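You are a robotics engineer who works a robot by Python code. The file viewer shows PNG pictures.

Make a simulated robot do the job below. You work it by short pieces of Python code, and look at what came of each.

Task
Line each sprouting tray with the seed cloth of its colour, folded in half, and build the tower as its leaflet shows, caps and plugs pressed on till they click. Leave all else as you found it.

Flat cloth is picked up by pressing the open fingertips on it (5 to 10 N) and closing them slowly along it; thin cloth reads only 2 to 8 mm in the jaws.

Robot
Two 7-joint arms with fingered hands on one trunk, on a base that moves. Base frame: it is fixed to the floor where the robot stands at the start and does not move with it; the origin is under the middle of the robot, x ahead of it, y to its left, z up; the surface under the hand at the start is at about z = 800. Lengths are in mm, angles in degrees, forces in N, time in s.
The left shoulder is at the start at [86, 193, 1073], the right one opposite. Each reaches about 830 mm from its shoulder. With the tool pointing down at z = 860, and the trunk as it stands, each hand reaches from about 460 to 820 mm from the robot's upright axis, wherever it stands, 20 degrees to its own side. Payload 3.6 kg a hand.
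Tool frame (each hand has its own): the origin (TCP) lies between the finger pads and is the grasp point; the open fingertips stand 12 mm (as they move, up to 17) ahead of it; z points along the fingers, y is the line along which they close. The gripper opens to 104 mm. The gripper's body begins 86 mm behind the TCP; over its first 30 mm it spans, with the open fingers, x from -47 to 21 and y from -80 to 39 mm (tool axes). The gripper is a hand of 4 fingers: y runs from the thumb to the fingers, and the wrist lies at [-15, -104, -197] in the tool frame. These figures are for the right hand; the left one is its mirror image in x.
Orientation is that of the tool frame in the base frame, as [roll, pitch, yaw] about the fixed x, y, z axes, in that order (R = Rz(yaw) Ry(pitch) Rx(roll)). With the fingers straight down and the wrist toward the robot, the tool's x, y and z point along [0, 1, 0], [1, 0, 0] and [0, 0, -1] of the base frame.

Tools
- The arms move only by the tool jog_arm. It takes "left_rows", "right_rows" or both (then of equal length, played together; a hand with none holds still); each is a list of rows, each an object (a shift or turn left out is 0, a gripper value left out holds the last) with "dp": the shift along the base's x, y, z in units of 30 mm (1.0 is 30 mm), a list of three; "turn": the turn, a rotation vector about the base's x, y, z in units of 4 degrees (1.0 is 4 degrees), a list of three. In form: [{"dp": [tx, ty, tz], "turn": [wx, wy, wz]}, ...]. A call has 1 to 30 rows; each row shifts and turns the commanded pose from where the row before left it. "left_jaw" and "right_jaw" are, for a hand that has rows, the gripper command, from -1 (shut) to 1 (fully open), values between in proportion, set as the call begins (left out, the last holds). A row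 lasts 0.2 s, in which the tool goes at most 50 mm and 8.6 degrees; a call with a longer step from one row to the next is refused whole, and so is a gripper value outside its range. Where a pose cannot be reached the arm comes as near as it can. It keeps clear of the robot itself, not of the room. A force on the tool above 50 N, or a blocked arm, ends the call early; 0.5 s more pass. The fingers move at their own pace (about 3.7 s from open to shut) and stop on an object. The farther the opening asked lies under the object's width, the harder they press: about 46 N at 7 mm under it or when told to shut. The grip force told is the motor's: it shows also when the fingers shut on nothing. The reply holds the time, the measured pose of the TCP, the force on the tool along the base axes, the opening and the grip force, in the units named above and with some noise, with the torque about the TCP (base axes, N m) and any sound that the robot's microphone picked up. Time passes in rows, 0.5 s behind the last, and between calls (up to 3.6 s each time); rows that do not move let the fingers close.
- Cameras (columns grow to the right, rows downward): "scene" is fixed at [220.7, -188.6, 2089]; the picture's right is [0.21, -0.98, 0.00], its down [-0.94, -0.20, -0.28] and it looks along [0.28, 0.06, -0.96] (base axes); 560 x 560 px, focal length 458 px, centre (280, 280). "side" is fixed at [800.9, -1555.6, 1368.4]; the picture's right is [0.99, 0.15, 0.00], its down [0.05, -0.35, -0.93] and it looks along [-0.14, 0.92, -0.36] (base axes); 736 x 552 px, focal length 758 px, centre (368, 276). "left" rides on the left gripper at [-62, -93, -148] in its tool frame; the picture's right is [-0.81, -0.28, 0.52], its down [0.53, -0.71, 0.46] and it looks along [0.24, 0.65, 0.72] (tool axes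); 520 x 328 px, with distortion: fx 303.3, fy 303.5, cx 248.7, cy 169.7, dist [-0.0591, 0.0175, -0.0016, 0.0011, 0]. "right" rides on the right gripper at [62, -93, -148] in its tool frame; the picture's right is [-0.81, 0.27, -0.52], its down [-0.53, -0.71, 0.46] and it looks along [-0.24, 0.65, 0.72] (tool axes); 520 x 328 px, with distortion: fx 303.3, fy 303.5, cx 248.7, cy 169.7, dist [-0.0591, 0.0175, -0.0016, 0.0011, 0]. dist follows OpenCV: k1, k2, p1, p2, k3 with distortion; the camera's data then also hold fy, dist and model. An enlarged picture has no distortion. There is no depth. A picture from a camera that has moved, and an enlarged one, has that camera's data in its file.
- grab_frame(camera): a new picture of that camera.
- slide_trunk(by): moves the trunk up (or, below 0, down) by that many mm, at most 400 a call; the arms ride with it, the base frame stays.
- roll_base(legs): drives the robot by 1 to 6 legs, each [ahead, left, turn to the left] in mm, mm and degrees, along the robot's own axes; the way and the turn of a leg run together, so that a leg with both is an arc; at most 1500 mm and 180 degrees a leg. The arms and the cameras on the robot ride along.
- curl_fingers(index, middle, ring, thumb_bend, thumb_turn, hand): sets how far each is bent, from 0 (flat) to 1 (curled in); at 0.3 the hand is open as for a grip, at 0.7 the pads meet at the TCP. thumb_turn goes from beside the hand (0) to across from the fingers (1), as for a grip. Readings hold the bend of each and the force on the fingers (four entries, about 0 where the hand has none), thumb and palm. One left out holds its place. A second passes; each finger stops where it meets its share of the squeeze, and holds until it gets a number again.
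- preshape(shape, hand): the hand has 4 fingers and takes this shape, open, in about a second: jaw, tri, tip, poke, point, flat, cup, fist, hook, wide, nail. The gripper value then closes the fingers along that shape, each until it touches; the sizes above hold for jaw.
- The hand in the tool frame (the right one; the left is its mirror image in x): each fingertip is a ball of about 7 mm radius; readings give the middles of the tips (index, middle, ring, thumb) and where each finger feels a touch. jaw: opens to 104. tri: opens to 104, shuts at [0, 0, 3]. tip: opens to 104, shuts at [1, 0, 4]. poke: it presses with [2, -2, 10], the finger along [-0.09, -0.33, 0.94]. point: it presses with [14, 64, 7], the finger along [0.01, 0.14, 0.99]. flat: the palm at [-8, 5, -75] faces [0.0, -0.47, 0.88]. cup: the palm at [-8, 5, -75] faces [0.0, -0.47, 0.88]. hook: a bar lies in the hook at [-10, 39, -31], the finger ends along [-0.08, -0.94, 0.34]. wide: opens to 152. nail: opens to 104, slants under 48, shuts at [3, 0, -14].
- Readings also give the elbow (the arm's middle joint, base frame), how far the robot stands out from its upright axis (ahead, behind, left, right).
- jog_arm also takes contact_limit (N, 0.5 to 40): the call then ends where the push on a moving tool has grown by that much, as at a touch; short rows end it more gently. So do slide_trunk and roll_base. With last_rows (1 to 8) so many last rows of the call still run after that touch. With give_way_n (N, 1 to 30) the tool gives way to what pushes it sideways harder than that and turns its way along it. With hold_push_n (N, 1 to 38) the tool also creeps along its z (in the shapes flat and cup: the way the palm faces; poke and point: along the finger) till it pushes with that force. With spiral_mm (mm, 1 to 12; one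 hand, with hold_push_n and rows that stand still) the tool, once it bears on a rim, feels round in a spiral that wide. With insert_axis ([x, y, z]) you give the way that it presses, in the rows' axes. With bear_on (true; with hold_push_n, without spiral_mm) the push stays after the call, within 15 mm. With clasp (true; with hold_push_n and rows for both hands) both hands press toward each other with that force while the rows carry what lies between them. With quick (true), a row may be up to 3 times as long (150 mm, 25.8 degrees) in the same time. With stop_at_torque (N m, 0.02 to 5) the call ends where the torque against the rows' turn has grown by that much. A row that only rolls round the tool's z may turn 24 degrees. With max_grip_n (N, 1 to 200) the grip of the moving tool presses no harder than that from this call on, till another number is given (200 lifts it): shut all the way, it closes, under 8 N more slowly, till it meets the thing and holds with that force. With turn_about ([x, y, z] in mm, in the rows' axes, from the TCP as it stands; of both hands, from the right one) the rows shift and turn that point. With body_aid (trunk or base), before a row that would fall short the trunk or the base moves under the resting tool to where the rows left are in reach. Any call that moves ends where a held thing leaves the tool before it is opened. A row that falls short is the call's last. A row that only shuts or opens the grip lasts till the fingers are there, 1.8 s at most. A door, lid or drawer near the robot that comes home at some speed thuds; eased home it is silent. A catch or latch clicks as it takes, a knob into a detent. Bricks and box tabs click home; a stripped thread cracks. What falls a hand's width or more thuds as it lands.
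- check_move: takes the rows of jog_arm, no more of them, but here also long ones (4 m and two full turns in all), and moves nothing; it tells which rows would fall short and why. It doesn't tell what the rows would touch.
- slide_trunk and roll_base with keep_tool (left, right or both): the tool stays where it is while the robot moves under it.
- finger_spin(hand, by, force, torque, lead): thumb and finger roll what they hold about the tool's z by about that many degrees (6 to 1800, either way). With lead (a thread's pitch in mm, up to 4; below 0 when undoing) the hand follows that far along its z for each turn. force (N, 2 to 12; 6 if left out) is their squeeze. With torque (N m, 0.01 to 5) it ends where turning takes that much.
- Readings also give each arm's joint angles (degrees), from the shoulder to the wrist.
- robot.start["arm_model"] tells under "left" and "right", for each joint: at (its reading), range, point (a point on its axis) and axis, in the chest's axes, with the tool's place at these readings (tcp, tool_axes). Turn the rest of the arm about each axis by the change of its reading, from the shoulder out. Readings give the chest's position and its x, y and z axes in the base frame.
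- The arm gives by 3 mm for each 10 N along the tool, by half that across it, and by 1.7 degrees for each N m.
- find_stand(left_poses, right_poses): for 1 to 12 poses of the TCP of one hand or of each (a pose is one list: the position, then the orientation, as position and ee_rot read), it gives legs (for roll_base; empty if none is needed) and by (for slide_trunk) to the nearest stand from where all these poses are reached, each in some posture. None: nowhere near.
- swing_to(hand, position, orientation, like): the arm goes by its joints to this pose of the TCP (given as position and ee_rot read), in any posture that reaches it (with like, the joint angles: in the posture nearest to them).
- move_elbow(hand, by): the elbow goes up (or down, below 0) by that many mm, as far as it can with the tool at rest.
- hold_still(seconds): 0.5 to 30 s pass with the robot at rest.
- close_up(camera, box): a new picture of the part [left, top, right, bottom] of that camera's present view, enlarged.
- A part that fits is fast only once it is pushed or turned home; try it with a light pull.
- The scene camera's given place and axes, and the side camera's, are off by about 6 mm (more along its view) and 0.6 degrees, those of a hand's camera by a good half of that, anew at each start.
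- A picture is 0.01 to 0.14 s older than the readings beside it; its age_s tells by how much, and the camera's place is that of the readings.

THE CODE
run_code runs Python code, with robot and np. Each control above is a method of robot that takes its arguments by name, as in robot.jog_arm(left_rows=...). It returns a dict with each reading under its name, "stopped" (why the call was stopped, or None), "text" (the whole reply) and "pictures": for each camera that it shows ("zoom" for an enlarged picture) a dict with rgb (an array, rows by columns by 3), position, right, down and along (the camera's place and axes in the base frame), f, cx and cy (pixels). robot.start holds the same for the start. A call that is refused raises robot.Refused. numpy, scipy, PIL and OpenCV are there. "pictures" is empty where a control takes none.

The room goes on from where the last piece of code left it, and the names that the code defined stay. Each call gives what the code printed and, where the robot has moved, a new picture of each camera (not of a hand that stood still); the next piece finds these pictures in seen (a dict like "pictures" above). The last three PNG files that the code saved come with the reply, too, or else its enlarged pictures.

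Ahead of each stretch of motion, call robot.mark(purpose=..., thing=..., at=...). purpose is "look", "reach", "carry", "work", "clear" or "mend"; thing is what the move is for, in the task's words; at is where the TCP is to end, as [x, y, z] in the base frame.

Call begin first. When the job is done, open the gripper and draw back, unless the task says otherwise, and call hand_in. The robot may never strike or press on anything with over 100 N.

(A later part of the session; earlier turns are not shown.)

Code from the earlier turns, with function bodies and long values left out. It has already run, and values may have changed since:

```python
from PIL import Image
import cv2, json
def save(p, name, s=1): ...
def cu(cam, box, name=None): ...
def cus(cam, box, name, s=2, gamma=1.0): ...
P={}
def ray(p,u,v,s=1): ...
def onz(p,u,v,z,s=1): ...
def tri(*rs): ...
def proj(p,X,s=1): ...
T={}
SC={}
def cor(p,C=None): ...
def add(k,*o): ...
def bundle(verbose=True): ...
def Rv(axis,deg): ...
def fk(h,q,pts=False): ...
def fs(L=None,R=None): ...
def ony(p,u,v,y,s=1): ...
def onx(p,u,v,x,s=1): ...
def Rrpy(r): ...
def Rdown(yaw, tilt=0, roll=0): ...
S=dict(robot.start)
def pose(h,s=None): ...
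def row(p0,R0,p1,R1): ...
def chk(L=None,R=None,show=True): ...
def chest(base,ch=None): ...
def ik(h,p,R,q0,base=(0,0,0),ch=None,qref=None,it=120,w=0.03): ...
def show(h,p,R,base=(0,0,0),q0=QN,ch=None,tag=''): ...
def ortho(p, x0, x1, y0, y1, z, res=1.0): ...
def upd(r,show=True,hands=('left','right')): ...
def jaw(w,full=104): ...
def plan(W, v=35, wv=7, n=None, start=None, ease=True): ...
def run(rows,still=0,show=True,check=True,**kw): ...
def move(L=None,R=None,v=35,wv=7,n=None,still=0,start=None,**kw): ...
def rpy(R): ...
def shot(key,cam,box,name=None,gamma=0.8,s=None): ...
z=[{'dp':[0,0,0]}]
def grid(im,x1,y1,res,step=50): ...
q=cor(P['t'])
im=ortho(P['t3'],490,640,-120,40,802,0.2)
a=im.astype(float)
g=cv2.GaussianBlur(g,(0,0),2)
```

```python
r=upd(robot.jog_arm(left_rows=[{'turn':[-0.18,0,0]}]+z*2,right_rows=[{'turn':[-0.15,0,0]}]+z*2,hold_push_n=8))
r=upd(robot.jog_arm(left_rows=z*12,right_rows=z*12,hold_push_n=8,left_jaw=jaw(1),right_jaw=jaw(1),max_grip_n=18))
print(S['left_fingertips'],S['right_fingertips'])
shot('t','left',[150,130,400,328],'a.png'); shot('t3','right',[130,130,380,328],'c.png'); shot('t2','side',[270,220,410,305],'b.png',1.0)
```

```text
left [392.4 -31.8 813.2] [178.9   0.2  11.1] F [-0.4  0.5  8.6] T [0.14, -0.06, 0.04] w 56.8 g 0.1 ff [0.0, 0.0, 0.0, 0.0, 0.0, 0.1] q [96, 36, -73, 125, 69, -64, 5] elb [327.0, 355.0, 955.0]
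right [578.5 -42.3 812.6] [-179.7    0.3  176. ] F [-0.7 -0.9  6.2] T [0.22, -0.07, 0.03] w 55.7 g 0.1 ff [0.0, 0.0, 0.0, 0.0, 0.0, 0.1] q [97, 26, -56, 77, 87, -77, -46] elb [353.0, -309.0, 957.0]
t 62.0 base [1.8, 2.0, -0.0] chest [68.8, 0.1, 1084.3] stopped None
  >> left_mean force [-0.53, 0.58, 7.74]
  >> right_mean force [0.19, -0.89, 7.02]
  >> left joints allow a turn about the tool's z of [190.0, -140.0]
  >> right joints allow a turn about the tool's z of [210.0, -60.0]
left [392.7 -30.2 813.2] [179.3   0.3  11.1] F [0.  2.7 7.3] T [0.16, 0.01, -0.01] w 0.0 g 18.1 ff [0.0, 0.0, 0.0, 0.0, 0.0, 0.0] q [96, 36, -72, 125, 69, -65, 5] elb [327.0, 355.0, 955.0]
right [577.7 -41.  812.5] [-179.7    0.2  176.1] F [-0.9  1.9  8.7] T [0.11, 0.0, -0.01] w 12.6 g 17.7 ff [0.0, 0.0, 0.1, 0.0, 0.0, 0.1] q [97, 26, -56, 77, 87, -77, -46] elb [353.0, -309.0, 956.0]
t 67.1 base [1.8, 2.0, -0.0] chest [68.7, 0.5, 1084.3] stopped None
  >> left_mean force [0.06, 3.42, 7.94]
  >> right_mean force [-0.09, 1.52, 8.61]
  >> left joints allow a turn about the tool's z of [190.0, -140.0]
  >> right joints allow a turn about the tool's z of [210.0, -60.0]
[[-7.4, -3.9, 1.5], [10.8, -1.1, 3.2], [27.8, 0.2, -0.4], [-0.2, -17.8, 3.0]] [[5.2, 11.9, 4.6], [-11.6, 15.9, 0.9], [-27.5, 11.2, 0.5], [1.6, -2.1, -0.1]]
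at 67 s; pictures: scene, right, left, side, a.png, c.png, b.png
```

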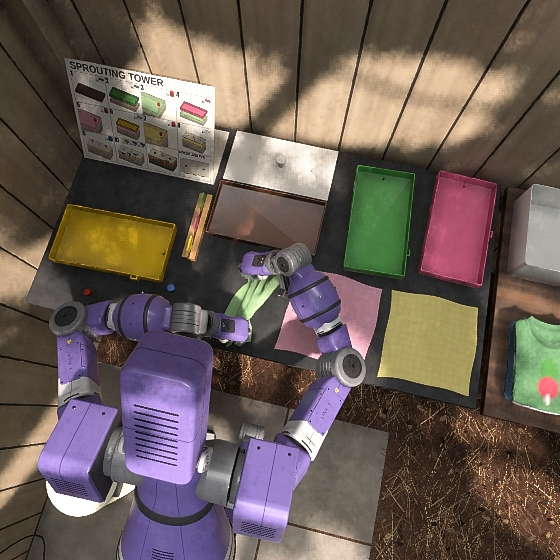

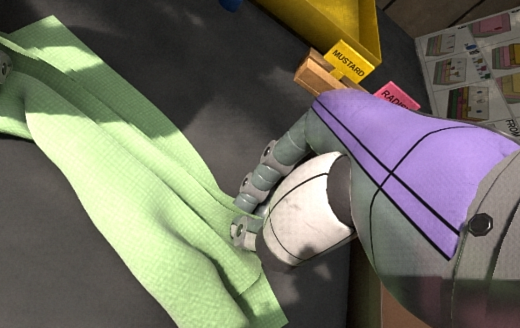

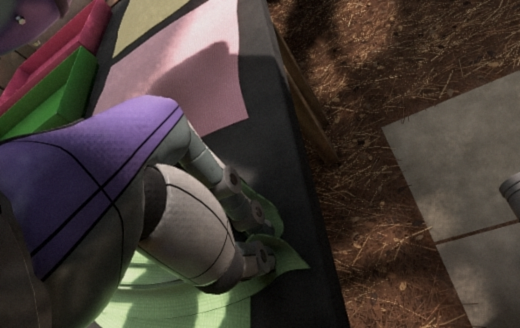

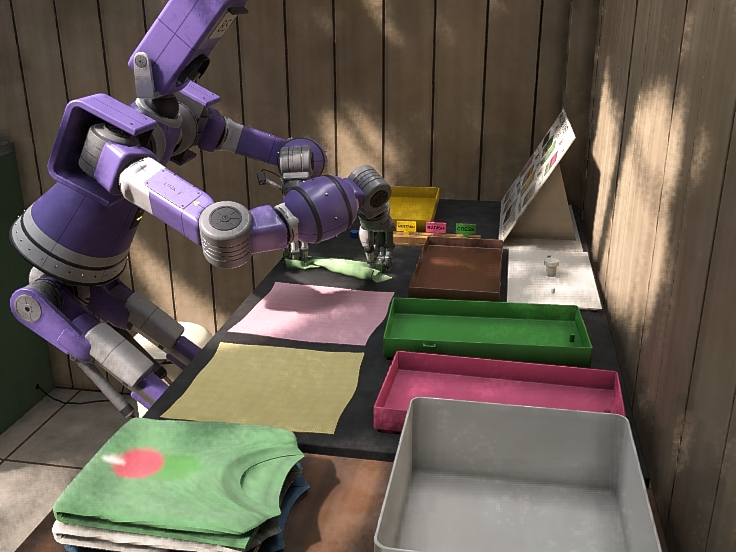

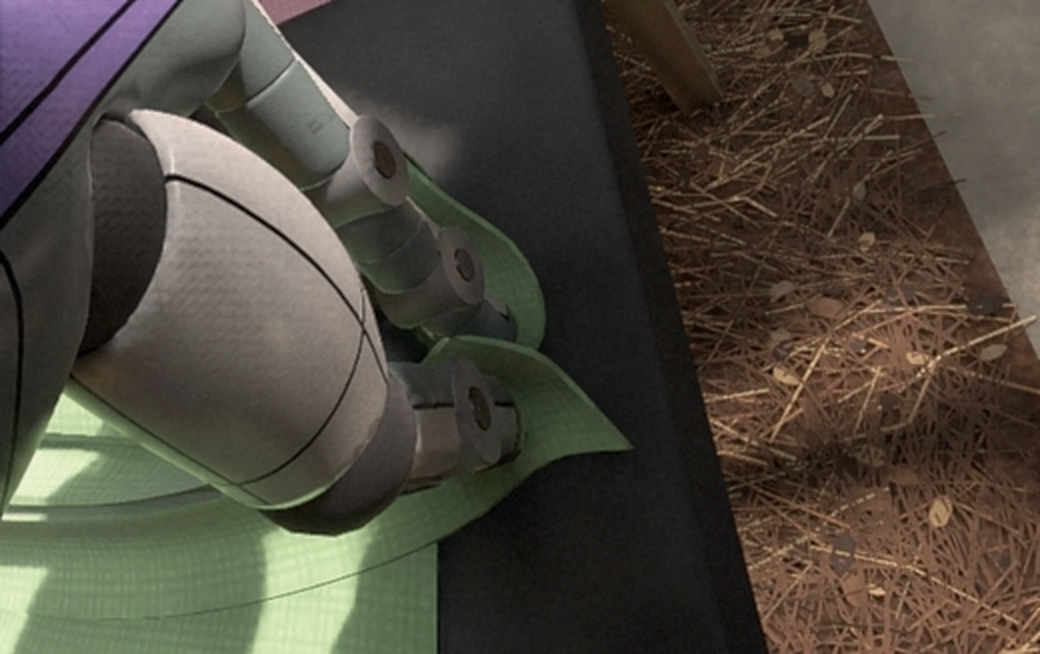

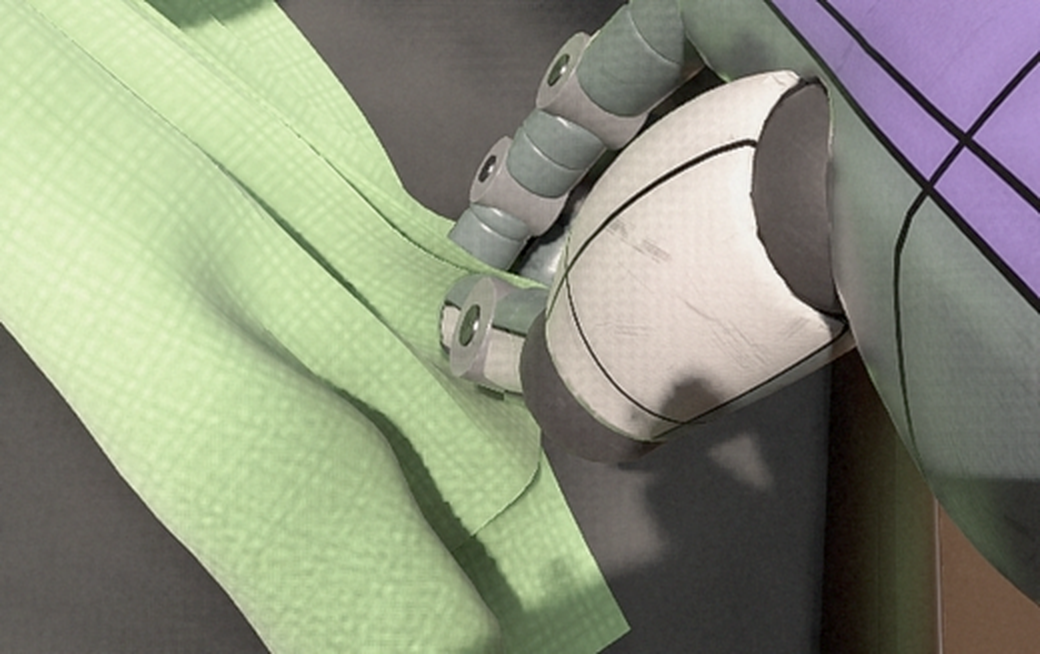

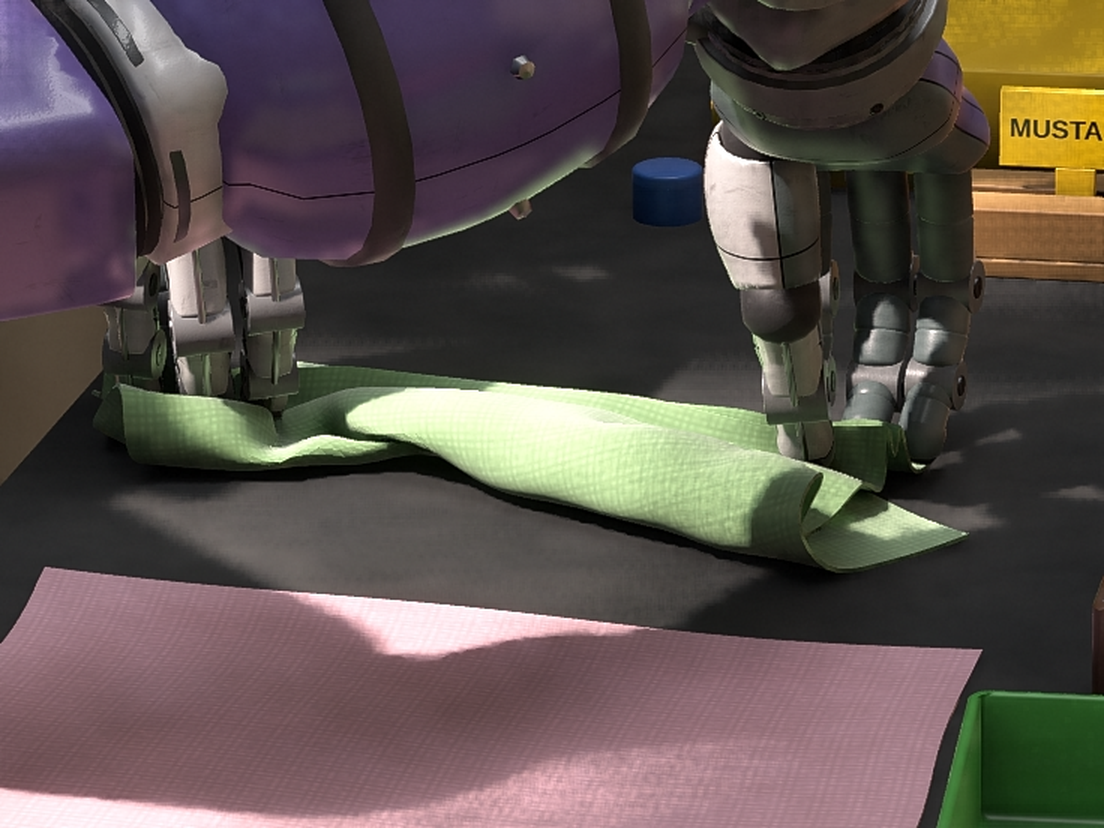

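```python
robot.mark(purpose='carry',thing='green seed cloth',at=[598,-50,1030])
r=move(L=[([394,-33,835],Rdown(11)),([400,-50,900],Rdown(7)),([415,-58,1030],Rdown(2))],R=[([577,-42,835],Rdown(176)),([583,-50,900],Rdown(178)),([598,-50,1030],Rdown(180))],v=16)
print(S['left_fingertips'],S['right_fingertips'])
shot('t','left',[0,0,520,328],'a.png'); shot('t2','side',[230,120,470,300],'b.png');shot('t3','right',[0,0,520,328],'c.png')
```

```text
left [ 414.8  -58.9 1026.6] [179.8  -0.1   1.9] F [-0.3  0.   0.2] T [0.02, -0.04, 0.02] w 0.0 g 18.1 ff [0.0, 0.0, 0.0, 0.1, 0.1, 0.0] q [121, 23, -58, 108, 99, -83, -1] elb [384.0, 291.0, 1074.0]
right [ 598.6  -51.5 1025.7] [-179.6   -0.2  179.9] F [-0.4 -0.1  0.3] T [-0.01, -0.05, -0.03] w 12.2 g 17.9 ff [0.0, 0.0, 0.0, 0.1, 0.0, 0.0] q [122, 18, -50, 59, 96, -98, -46] elb [390.0, -270.0, 1082.0]
t 71.2 base [1.8, 2.0, -0.0] chest [69.6, -0.0, 1084.8] stopped None
  >> left joints allow a turn about the tool's z of [150.0, -170.0]
  >> right joints allow a turn about the tool's z of [170.0, -30.0]
[[-7.3, -2.9, 2.0], [11.2, -2.0, 3.7], [27.8, 0.2, -0.4], [0.4, -17.2, 3.3]] [[5.2, 11.9, 4.6], [-11.6, 15.9, 0.9], [-27.5, 11.2, 0.5], [1.6, -2.1, -0.1]]
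at 72 s; pictures: scene, right, left, side, a.png, b.png, c.png
```

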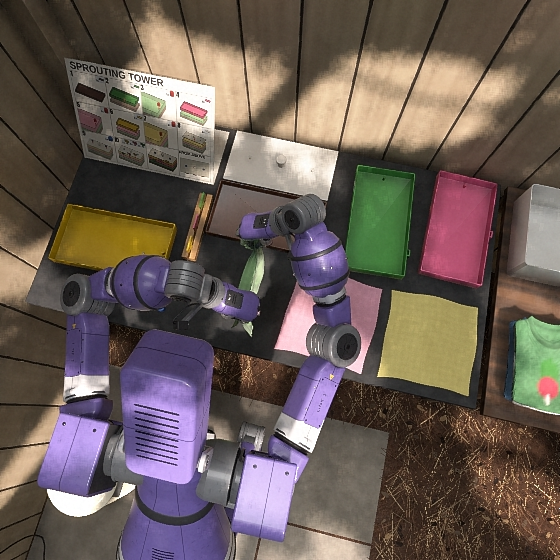

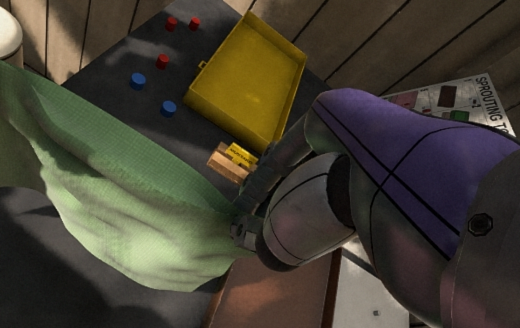

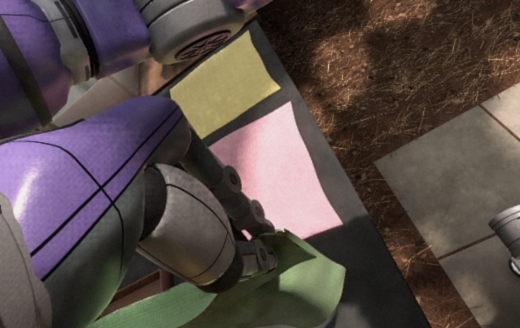

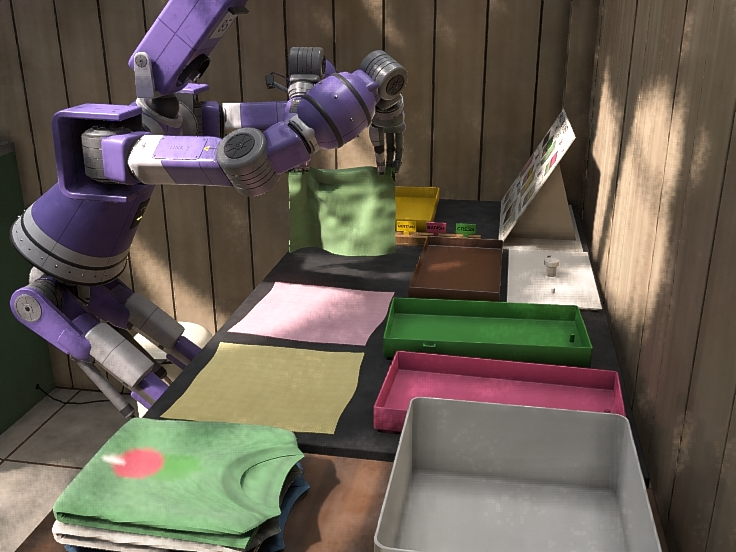

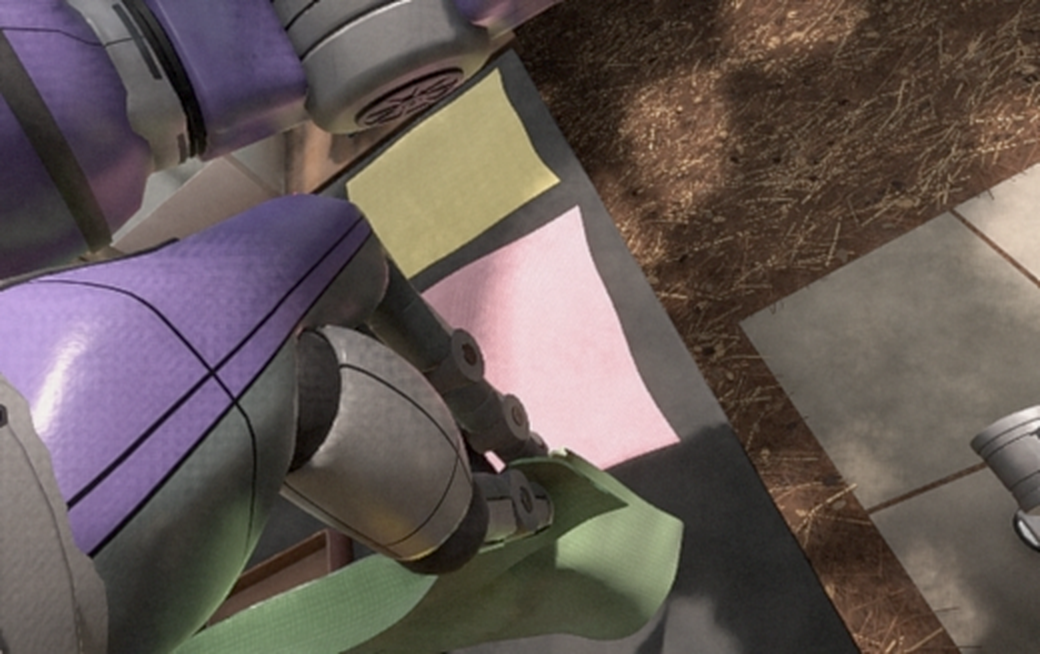

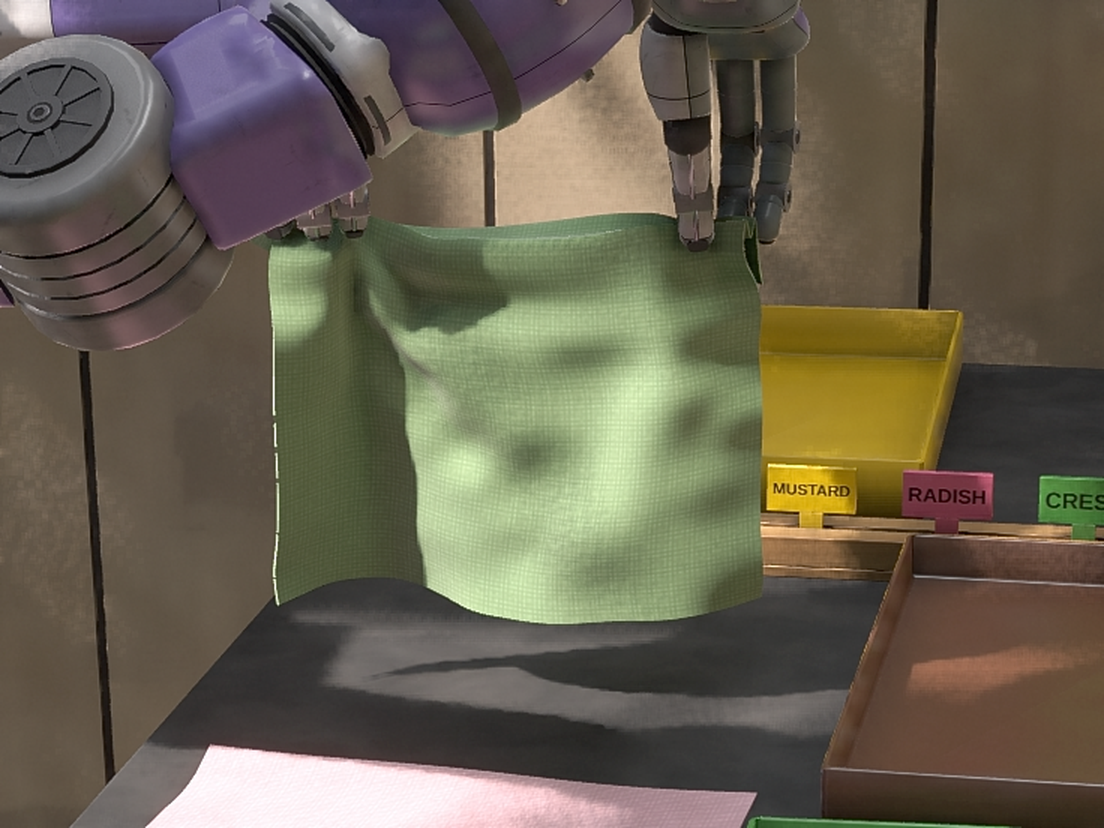

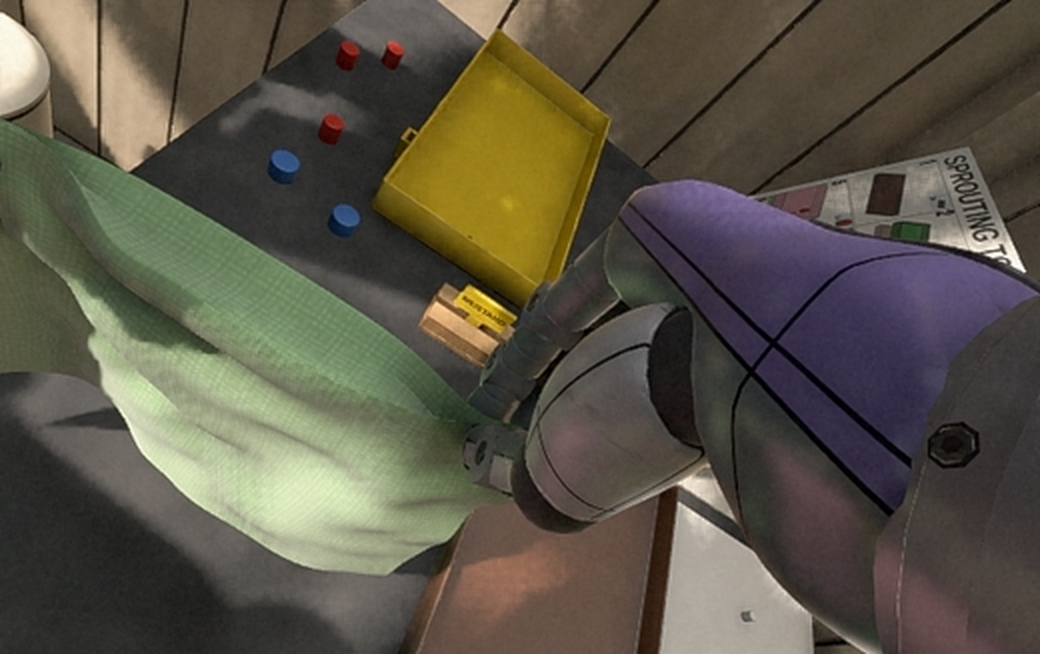

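```python
q=cor(P['t2'])
for y in (-70,-48,-30): print(y,[ony(q,*uv,y,1.5).round() for uv in [(275,604),(380,578),(570,623),(762,598),(270,240),(750,218)]])
shot('t4','scene',[200,225,320,345],'a.png')
for b in [(275,-320,8),(280,-340,2),(275,-300,12)]:
  for (y,zz) in [(-290,1045),(-400,930),(-340,835)]:
    show('left',[708,y,zz],Rdown(2),b,tag=b,q0=S['left_joint angles']); show('right',[895,y,zz],Rdown(182),b,tag=b,q0=S['right_joint angles'])
```

```text
-70 [array([401., -70., 847.]), array([451., -70., 862.]), array([540., -70., 845.]), array([628., -70., 861.]), array([ 406.,  -70., 1018.]), array([ 621.,  -70., 1035.])]
-48 [array([395., -48., 839.]), array([446., -48., 855.]), array([536., -48., 837.]), array([625., -48., 854.]), array([ 400.,  -48., 1013.]), array([ 618.,  -48., 1030.])]
-30 [array([390., -30., 833.]), array([442., -30., 848.]), array([533., -30., 831.]), array([623., -30., 847.]), array([ 395.,  -30., 1009.]), array([ 616.,  -30., 1026.])]
(275, -320, 8) left [ 708 -290 1045] q [125.  26. -59. 101. 109. -85. -16.] err 0.0 0.0 marg 30 d 427 elb [ 606.   36. 1093.]
(275, -320, 8) right [ 895 -290 1045] q [129.  19. -60.  53. 102. -93. -45.] err 0.0 0.0 marg 22 d 563 elb [ 696. -535. 1114.]
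(275, -320, 8) left [ 708 -400  930] q [116.  13. -70. 101.  91. -72. -10.] err 0.0 0.0 marg 36 d 428 elb [ 633.  -34. 1037.]
(275, -320, 8) right [ 895 -400  930] q [114.  38. -60.  68. 104. -88. -54.] err 0.0 0.0 marg 27 d 529 elb [ 669. -633. 1042.]
(275, -320, 8) left [ 708 -340  835] q [103.  24. -73. 107.  85. -68. -19.] err 0.0 0.0 marg 37 d 405 elb [597.  21. 974.]
(275, -320, 8) right [ 895 -340  835] q [104.  31. -59.  68.  95. -79. -54.] err 0.0 0.0 marg 36 d 531 elb [ 672. -598.  988.]
(280, -340, 2) left [ 708 -290 1045] q [124.  38. -57. 108. 111. -86. -14.] err 0.0 0.0 marg 29 d 400 elb [ 615.   36. 1088.]
(280, -340, 2) right [ 895 -290 1045] q [131.   5. -59.  41. 100. -93. -49.] err 0.0 0.0 marg 22 d 583 elb [ 681. -523. 1127.]
(280, -340, 2) left [ 708 -400  930] q [114.  24. -68. 110.  91. -73.  -7.] err 0.0 0.0 marg 34 d 394 elb [ 649.  -31. 1032.]
(280, -340, 2) right [ 895 -400  930] q [116.  26. -61.  62. 102. -88. -54.] err 0.0 0.0 marg 27 d 544 elb [ 668. -632. 1045.]
(280, -340, 2) left [ 708 -340  835] q [101.  36. -70. 115.  85. -67. -17.] err 0.0 0.0 marg 29 d 373 elb [605.  24. 975.]
(280, -340, 2) right [ 895 -340  835] q [106.  18. -61.  60.  94. -79. -55.] err 0.0 0.0 marg 36 d 549 elb [ 669. -594.  993.]
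(275, -300, 12) left [ 708 -290 1045] q [126.  17. -61.  96. 107. -84. -17.] err 0.0 0.0 marg 31 d 444 elb [ 603.   37. 1098.]
(275, -300, 12) right [ 895 -290 1045] q [128.  29. -60.  61. 105. -93. -43.] err 0.0 0.0 marg 22 d 547 elb [ 703. -540. 1107.]
(275, -300, 12) left [ 708 -400  930] q [117.   4. -72.  94.  91. -71. -12.] err 0.0 0.0 marg 27 d 451 elb [ 626.  -34. 1043.]
(275, -300, 12) right [ 895 -400  930] q [112.  47. -58.  73. 106. -88. -54.] err 0.0 0.0 marg 27 d 518 elb [ 668. -629. 1040.]
(275, -300, 12) left [ 708 -340  835] q [104.  15. -75. 101.  85. -68. -19.] err 0.0 0.0 marg 38 d 426 elb [595.  20. 976.]
(275, -300, 12) right [ 895 -340  835] q [101.  40. -57.  73.  97. -79. -54.] err 0.0 0.0 marg 36 d 516 elb [ 673. -598.  987.]
at 73 s; pictures: a.png
```

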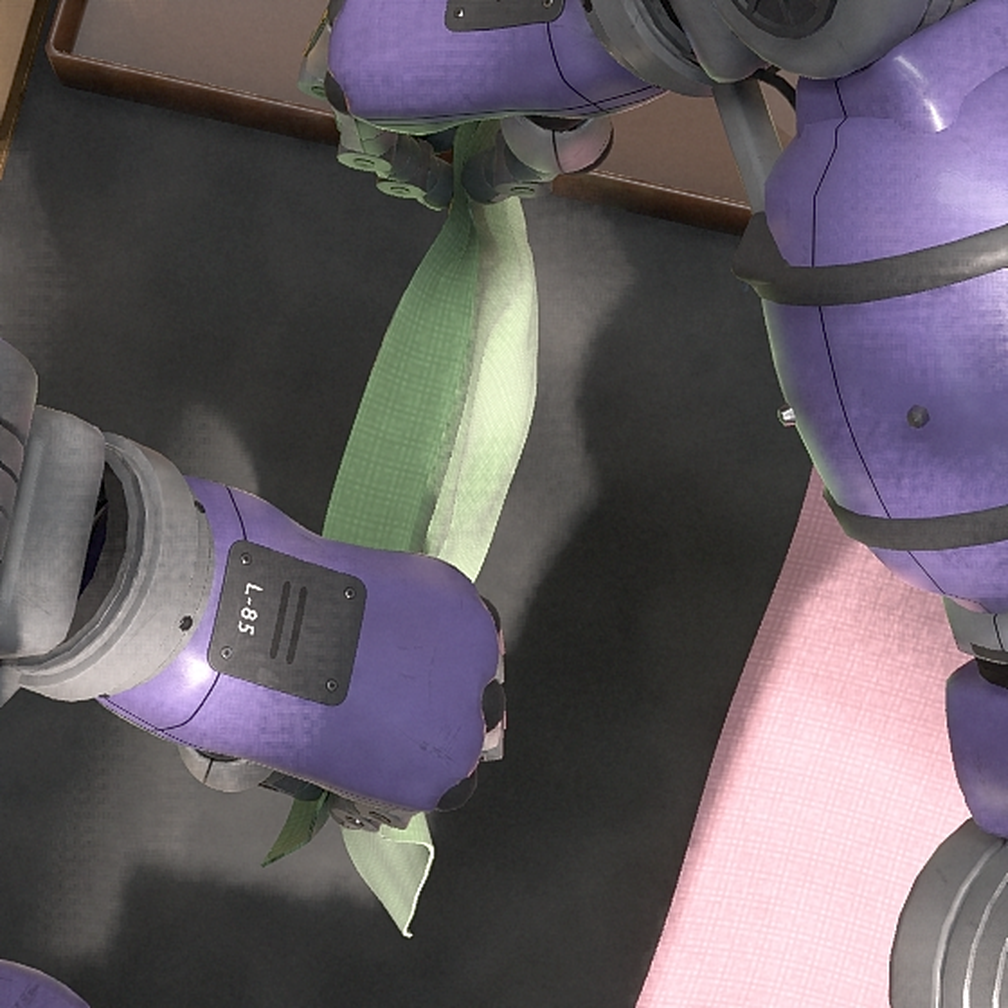

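```python
def basepose(): return np.array(S['robot x, y, heading'],float)
def leg_to(x,y,th,frm=None):
    b=basepose() if frm is None else np.array(frm,float); d=np.radians(th-b[2])
    v=Rv([0,0,1],-(b[2]+np.degrees(d)/2))[:2,:2]@(np.array([x,y])-b[:2])
    if abs(d)>1e-6: v=v*(d/2)/np.sin(d/2)
    return [round(float(v[0]),1),round(float(v[1]),1),round(float(th-b[2]),2)]
robot.mark(purpose='carry',thing='green seed cloth',at=[880,-258,1040])
r=move(L=[([411,-59,1042],Rdown(-3))],R=[([601,-60,1041],Rdown(176))],v=8)
r=upd(robot.roll_base(legs=[leg_to(274,-285,8)]))
print(S['stands out'])
```

```text
left [ 410.7  -59.5 1041.9] [-179.8    0.    -2.8] F [ 0.1 -0.1  0.3] T [0.03, -0.02, 0.0] w 0.0 g 18.5 ff [0.0, 0.0, 0.0, 0.0, 0.0, 0.0] q [122, 21, -56, 105, 102, -86, -6] elb [386.0, 282.0, 1082.0]
right [ 600.7  -60.5 1040.7] [-179.7    0.   176.2] F [-0.2 -0.2  0. ] T [0.02, 0.0, -0.01] w 12.2 g 18.4 ff [0.0, 0.0, 0.0, 0.0, 0.0, 0.0] q [123, 20, -50, 60, 95, -98, -42] elb [388.0, -277.0, 1089.0]
t 74.6 base [1.8, 2.0, -0.0] chest [69.5, -0.1, 1084.8] stopped None
  >> left joints allow a turn about the tool's z of [140.0, -190.0]
  >> right joints allow a turn about the tool's z of [160.0, -30.0]
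left [ 689.7 -291.1 1041.9] [-179.7    0.1    5.4] F [ 0.  -0.1  0.2] T [0.03, -0.03, 0.01] w 0.0 g 17.7 ff [0.0, 0.0, 0.0, 0.0, 0.1, 0.1] q [122, 21, -56, 105, 102, -86, -6] elb [616.0, 43.0, 1082.0]
right [ 877.9 -265.2 1040.7] [-179.7    0.  -175.6] F [-0.1 -0.2  0.2] T [0.0, 0.0, 0.0] w 12.2 g 17.9 ff [0.0, 0.1, 0.0, 0.0, 0.1, 0.0] q [124, 20, -50, 60, 95, -98, -42] elb [697.0, -509.0, 1089.0]
t 78.3 base [272.8, -290.9, 8.1] chest [343.2, -281.2, 1084.8] stopped None
[660.0, 280.0, 350.0, 350.0]
at 78 s; pictures: scene, right, left, side
```

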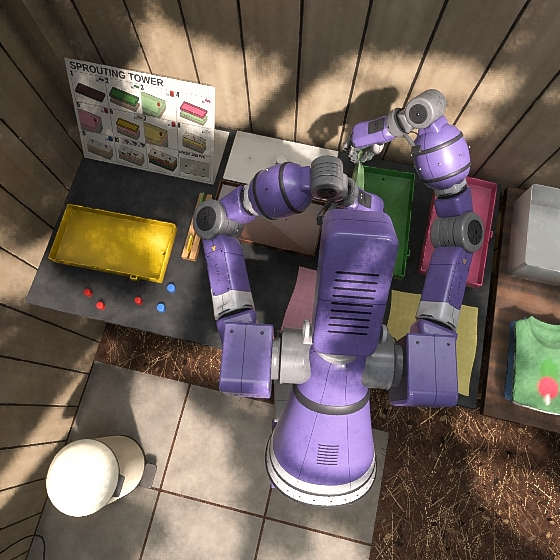

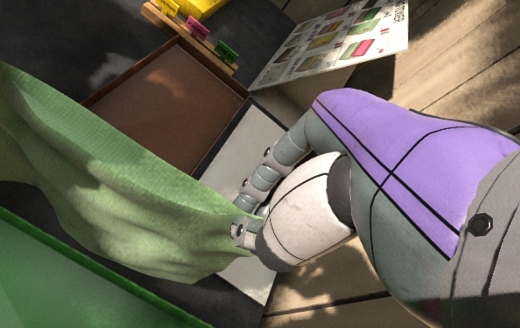

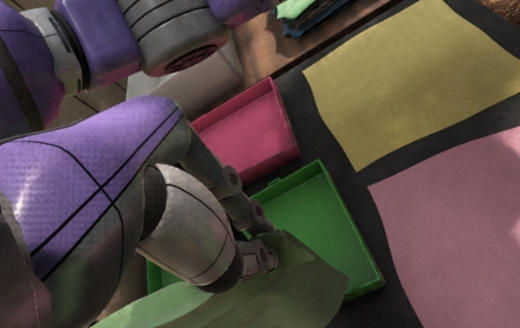

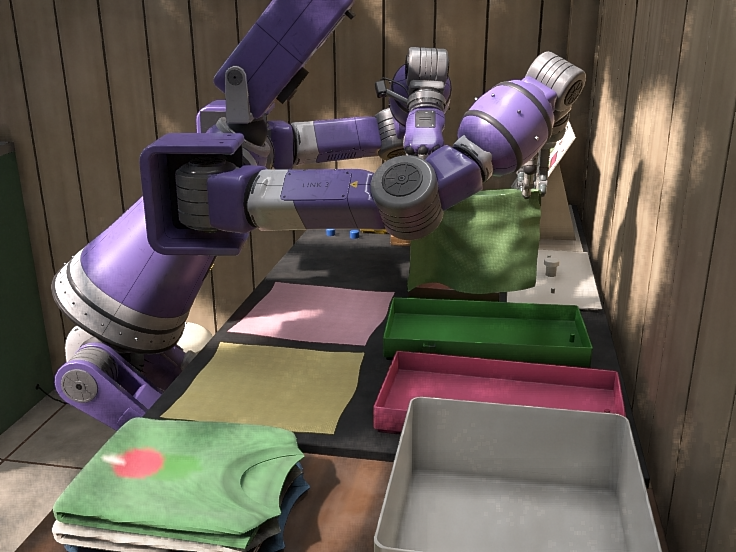

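```python
def overlay(key,pts,name,gamma=0.8,lines=None):
    p=P[key]; s=SC[key]; a=(np.asarray(p['rgb'])/255.)**gamma*255
    im=np.array(Image.fromarray(a.astype(np.uint8)).resize((int(a.shape[1]*s),int(a.shape[0]*s)),Image.LANCZOS))
    q=cor(p)
    for k,X in pts.items():
        if (np.array(X)-q['position'])@q['along']<20: continue
        u,v=proj(q,X,s)[0]
        if 0<=u<im.shape[1] and 0<=v<im.shape[0]:
            cv2.circle(im,(int(round(u)),int(round(v))),2,(255,0,0),-1); cv2.putText(im,k,(int(u)+5,int(v)-5),0,0.45,(0,255,255),1)
    for L in lines or []:
        uv=proj(q,L,s); cv2.polylines(im,[np.round(uv*16).astype(np.int32)],False,(0,255,255),1,cv2.LINE_AA,4)
    Image.fromarray(im).save(name)
shot('l5','left',[160,20,480,328]); overlay('l5',T,'a.png',0.7)
shot('r5','right',[60,0,380,300]); overlay('r5',T,'b.png',0.7)
shot('t2','side',[370,170,610,370],'c.png')
```

```text
at 80 s; pictures: a.png, b.png, c.png
```

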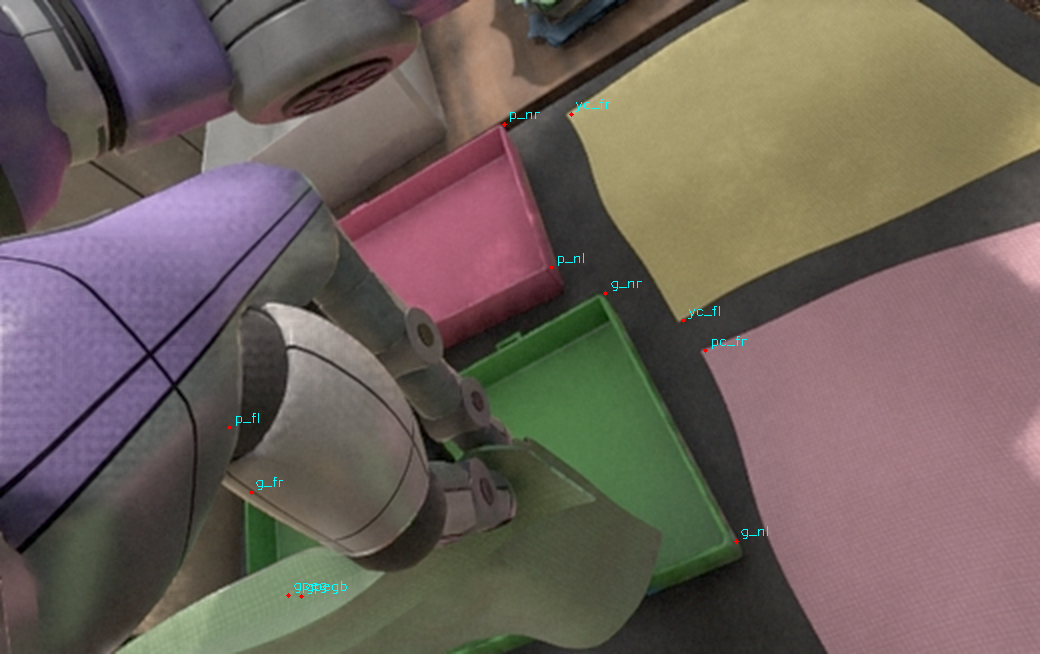

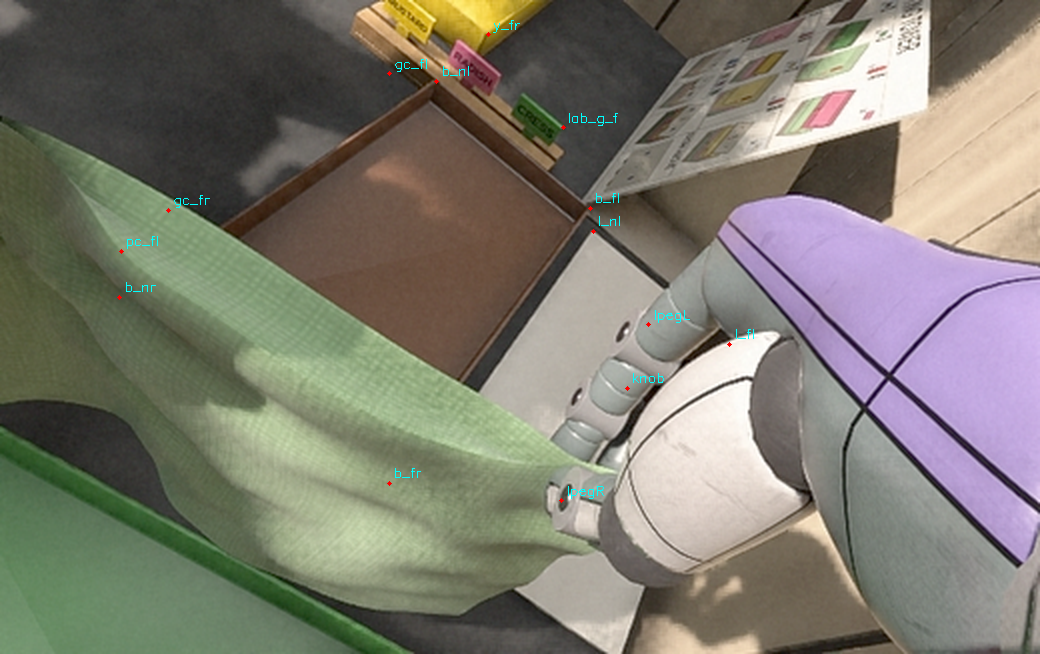

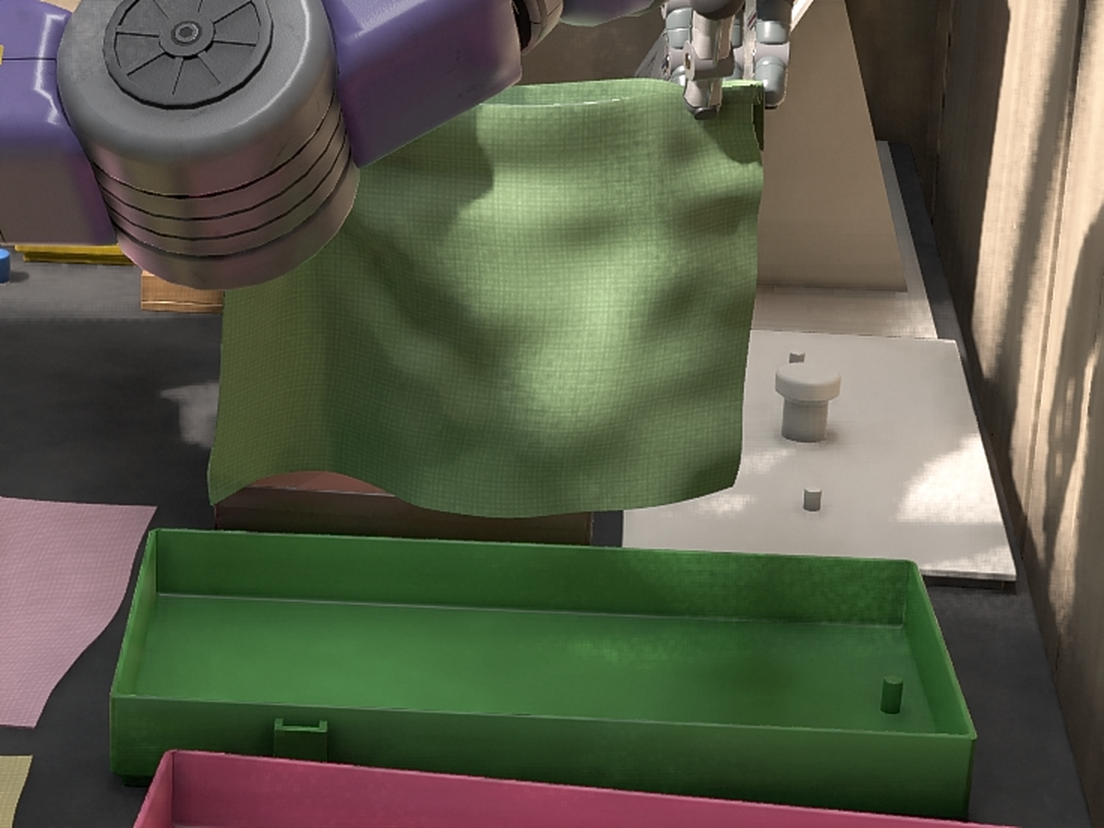

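```python
def gl(c,zz,x=698): return ([x,c-13.6,zz],Rdown(2))
def gr(c,zz,x=888): return ([x,c-2.7,zz],Rdown(182))
path=[(-252,1030),(-256,1010),(-315,1001),(-365,966),(-408,925)]
robot.mark(purpose='carry',thing='green seed cloth',at=[888,-411,925])
r=move(L=[gl(*a) for a in path],R=[gr(*a) for a in path],v=11)
shot('t','left',[0,0,520,328],'a.png',0.7); shot('t2','side',[370,210,610,390],'b.png');shot('t3','right',[0,0,520,328],'c.png',0.7)
```

```text
left [ 698.  -421.7  925. ] [-179.8    0.1    1.9] F [-0.1 -0.3  0.4] T [0.06, -0.04, 0.02] w 0.0 g 17.9 ff [0.0, 0.1, 0.0, 0.0, 0.0, 0.0] q [113, 3, -69, 96, 85, -74, -7] elb [640.0, -54.0, 1025.0]
right [ 888.1 -410.7  925.6] [-179.7   -0.1 -177.9] F [-0.3 -0.1  0.2] T [-0.01, -0.02, 0.0] w 12.2 g 17.9 ff [0.0, 0.0, 0.0, 0.0, 0.0, 0.0] q [107, 40, -46, 70, 97, -95, -56] elb [658.0, -616.0, 1017.0]
t 85.8 base [273.0, -291.0, 8.1] chest [343.1, -281.2, 1084.6] stopped None
  >> left joints allow a turn about the tool's z of [80.0, -120.0]
  >> right joints allow a turn about the tool's z of [230.0, -40.0]
at 86 s; pictures: scene, right, left, side, a.png, b.png, c.png
```

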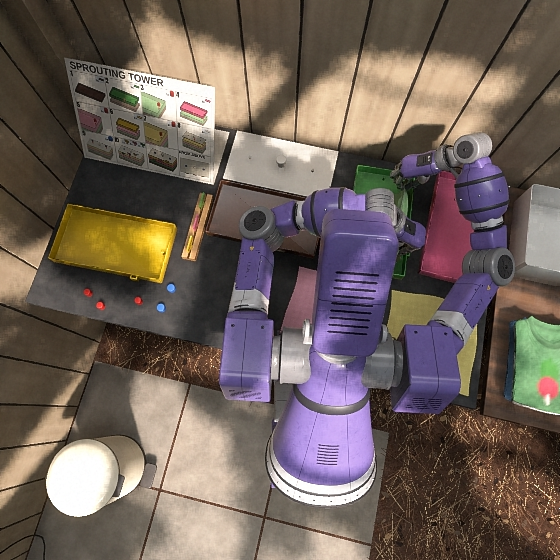

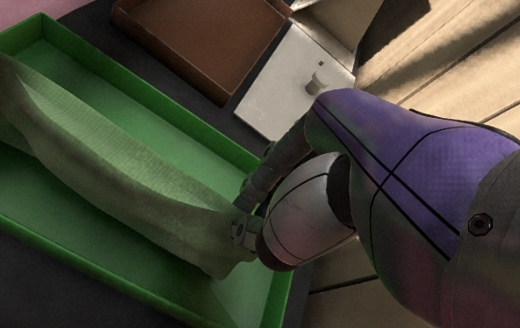

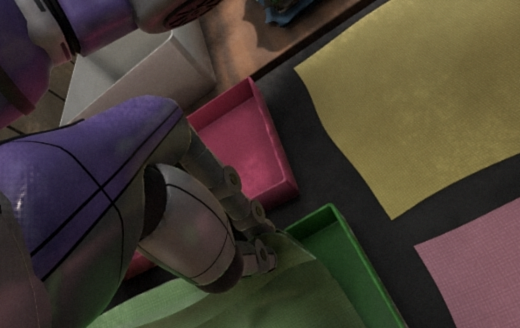

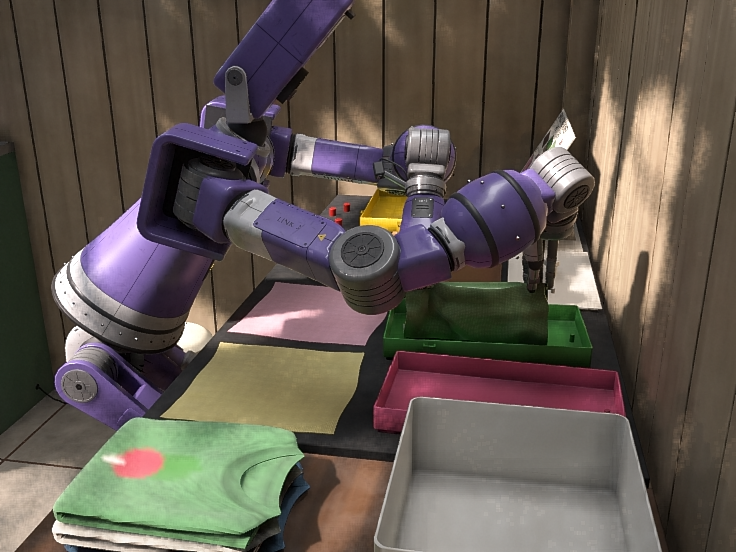

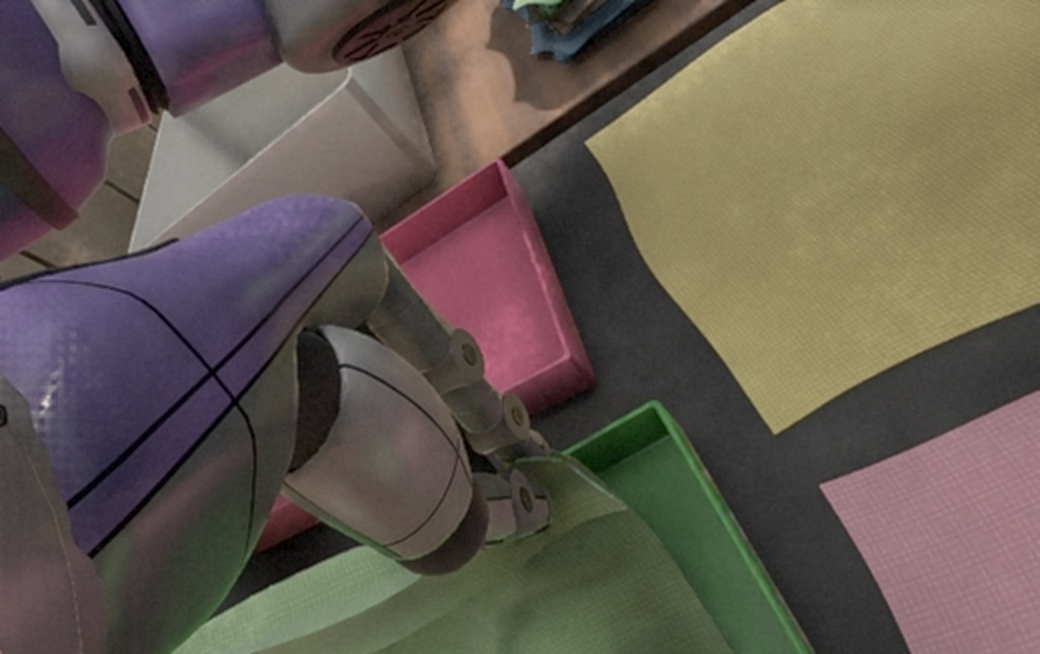

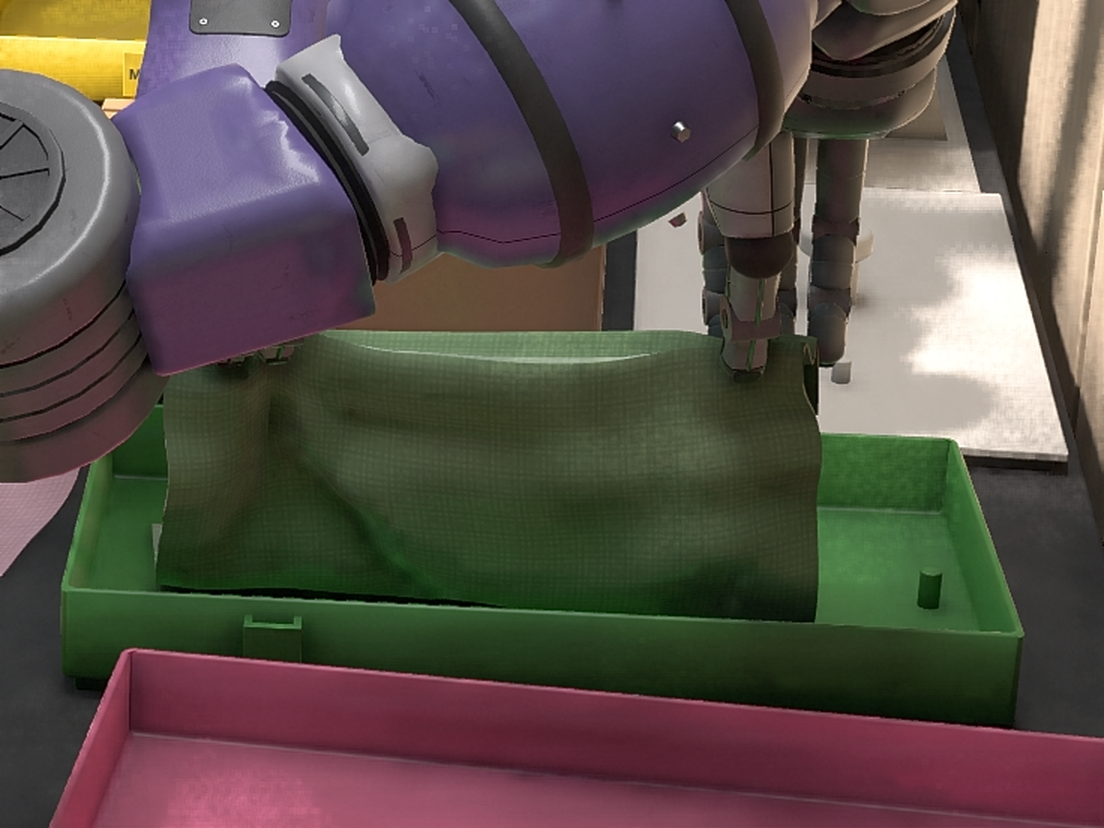

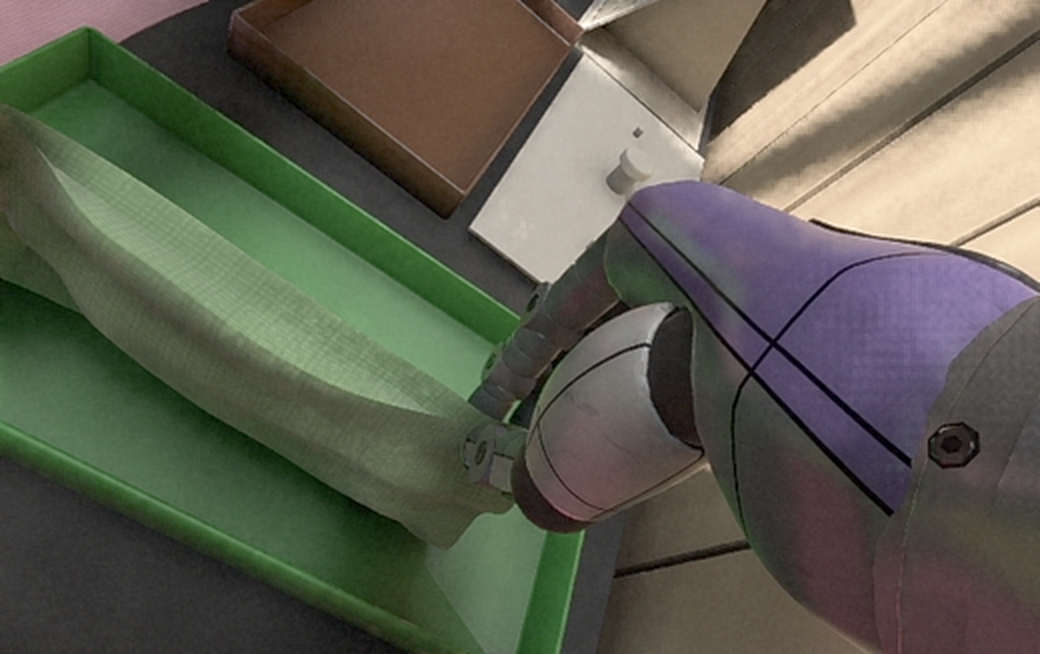

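```python
print(onz(cor(P['t2']),153,524,811.5,1.5), onz(cor(P['t2']),114,476,810.5,1.5))
print([onz(cor(P['t3']),*uv,811.5,2).round() for uv in [(95,80),(160,145),(300,280),(430,375),(445,548),(200,410)]])
shot('t4','scene',[340,150,440,250],'a.png',0.7)
im=ortho(P['t4'],700,1000,-470,-260,812,0.3); Image.fromarray(grid((255*(im/255.)**0.7).astype(np.uint8),1000,-260,0.3)).save('a.png')
```

```text
[ 673.6 -329.3  811.5] [ 652.7 -283.   810.5]
[array([ 654., -285.,  812.]), array([ 698., -296.,  812.]), array([ 795., -318.,  812.]), array([ 880., -322.,  812.]), array([ 926., -402.,  812.]), array([ 798., -404.,  812.])]
at 86 s; pictures: a.png
```

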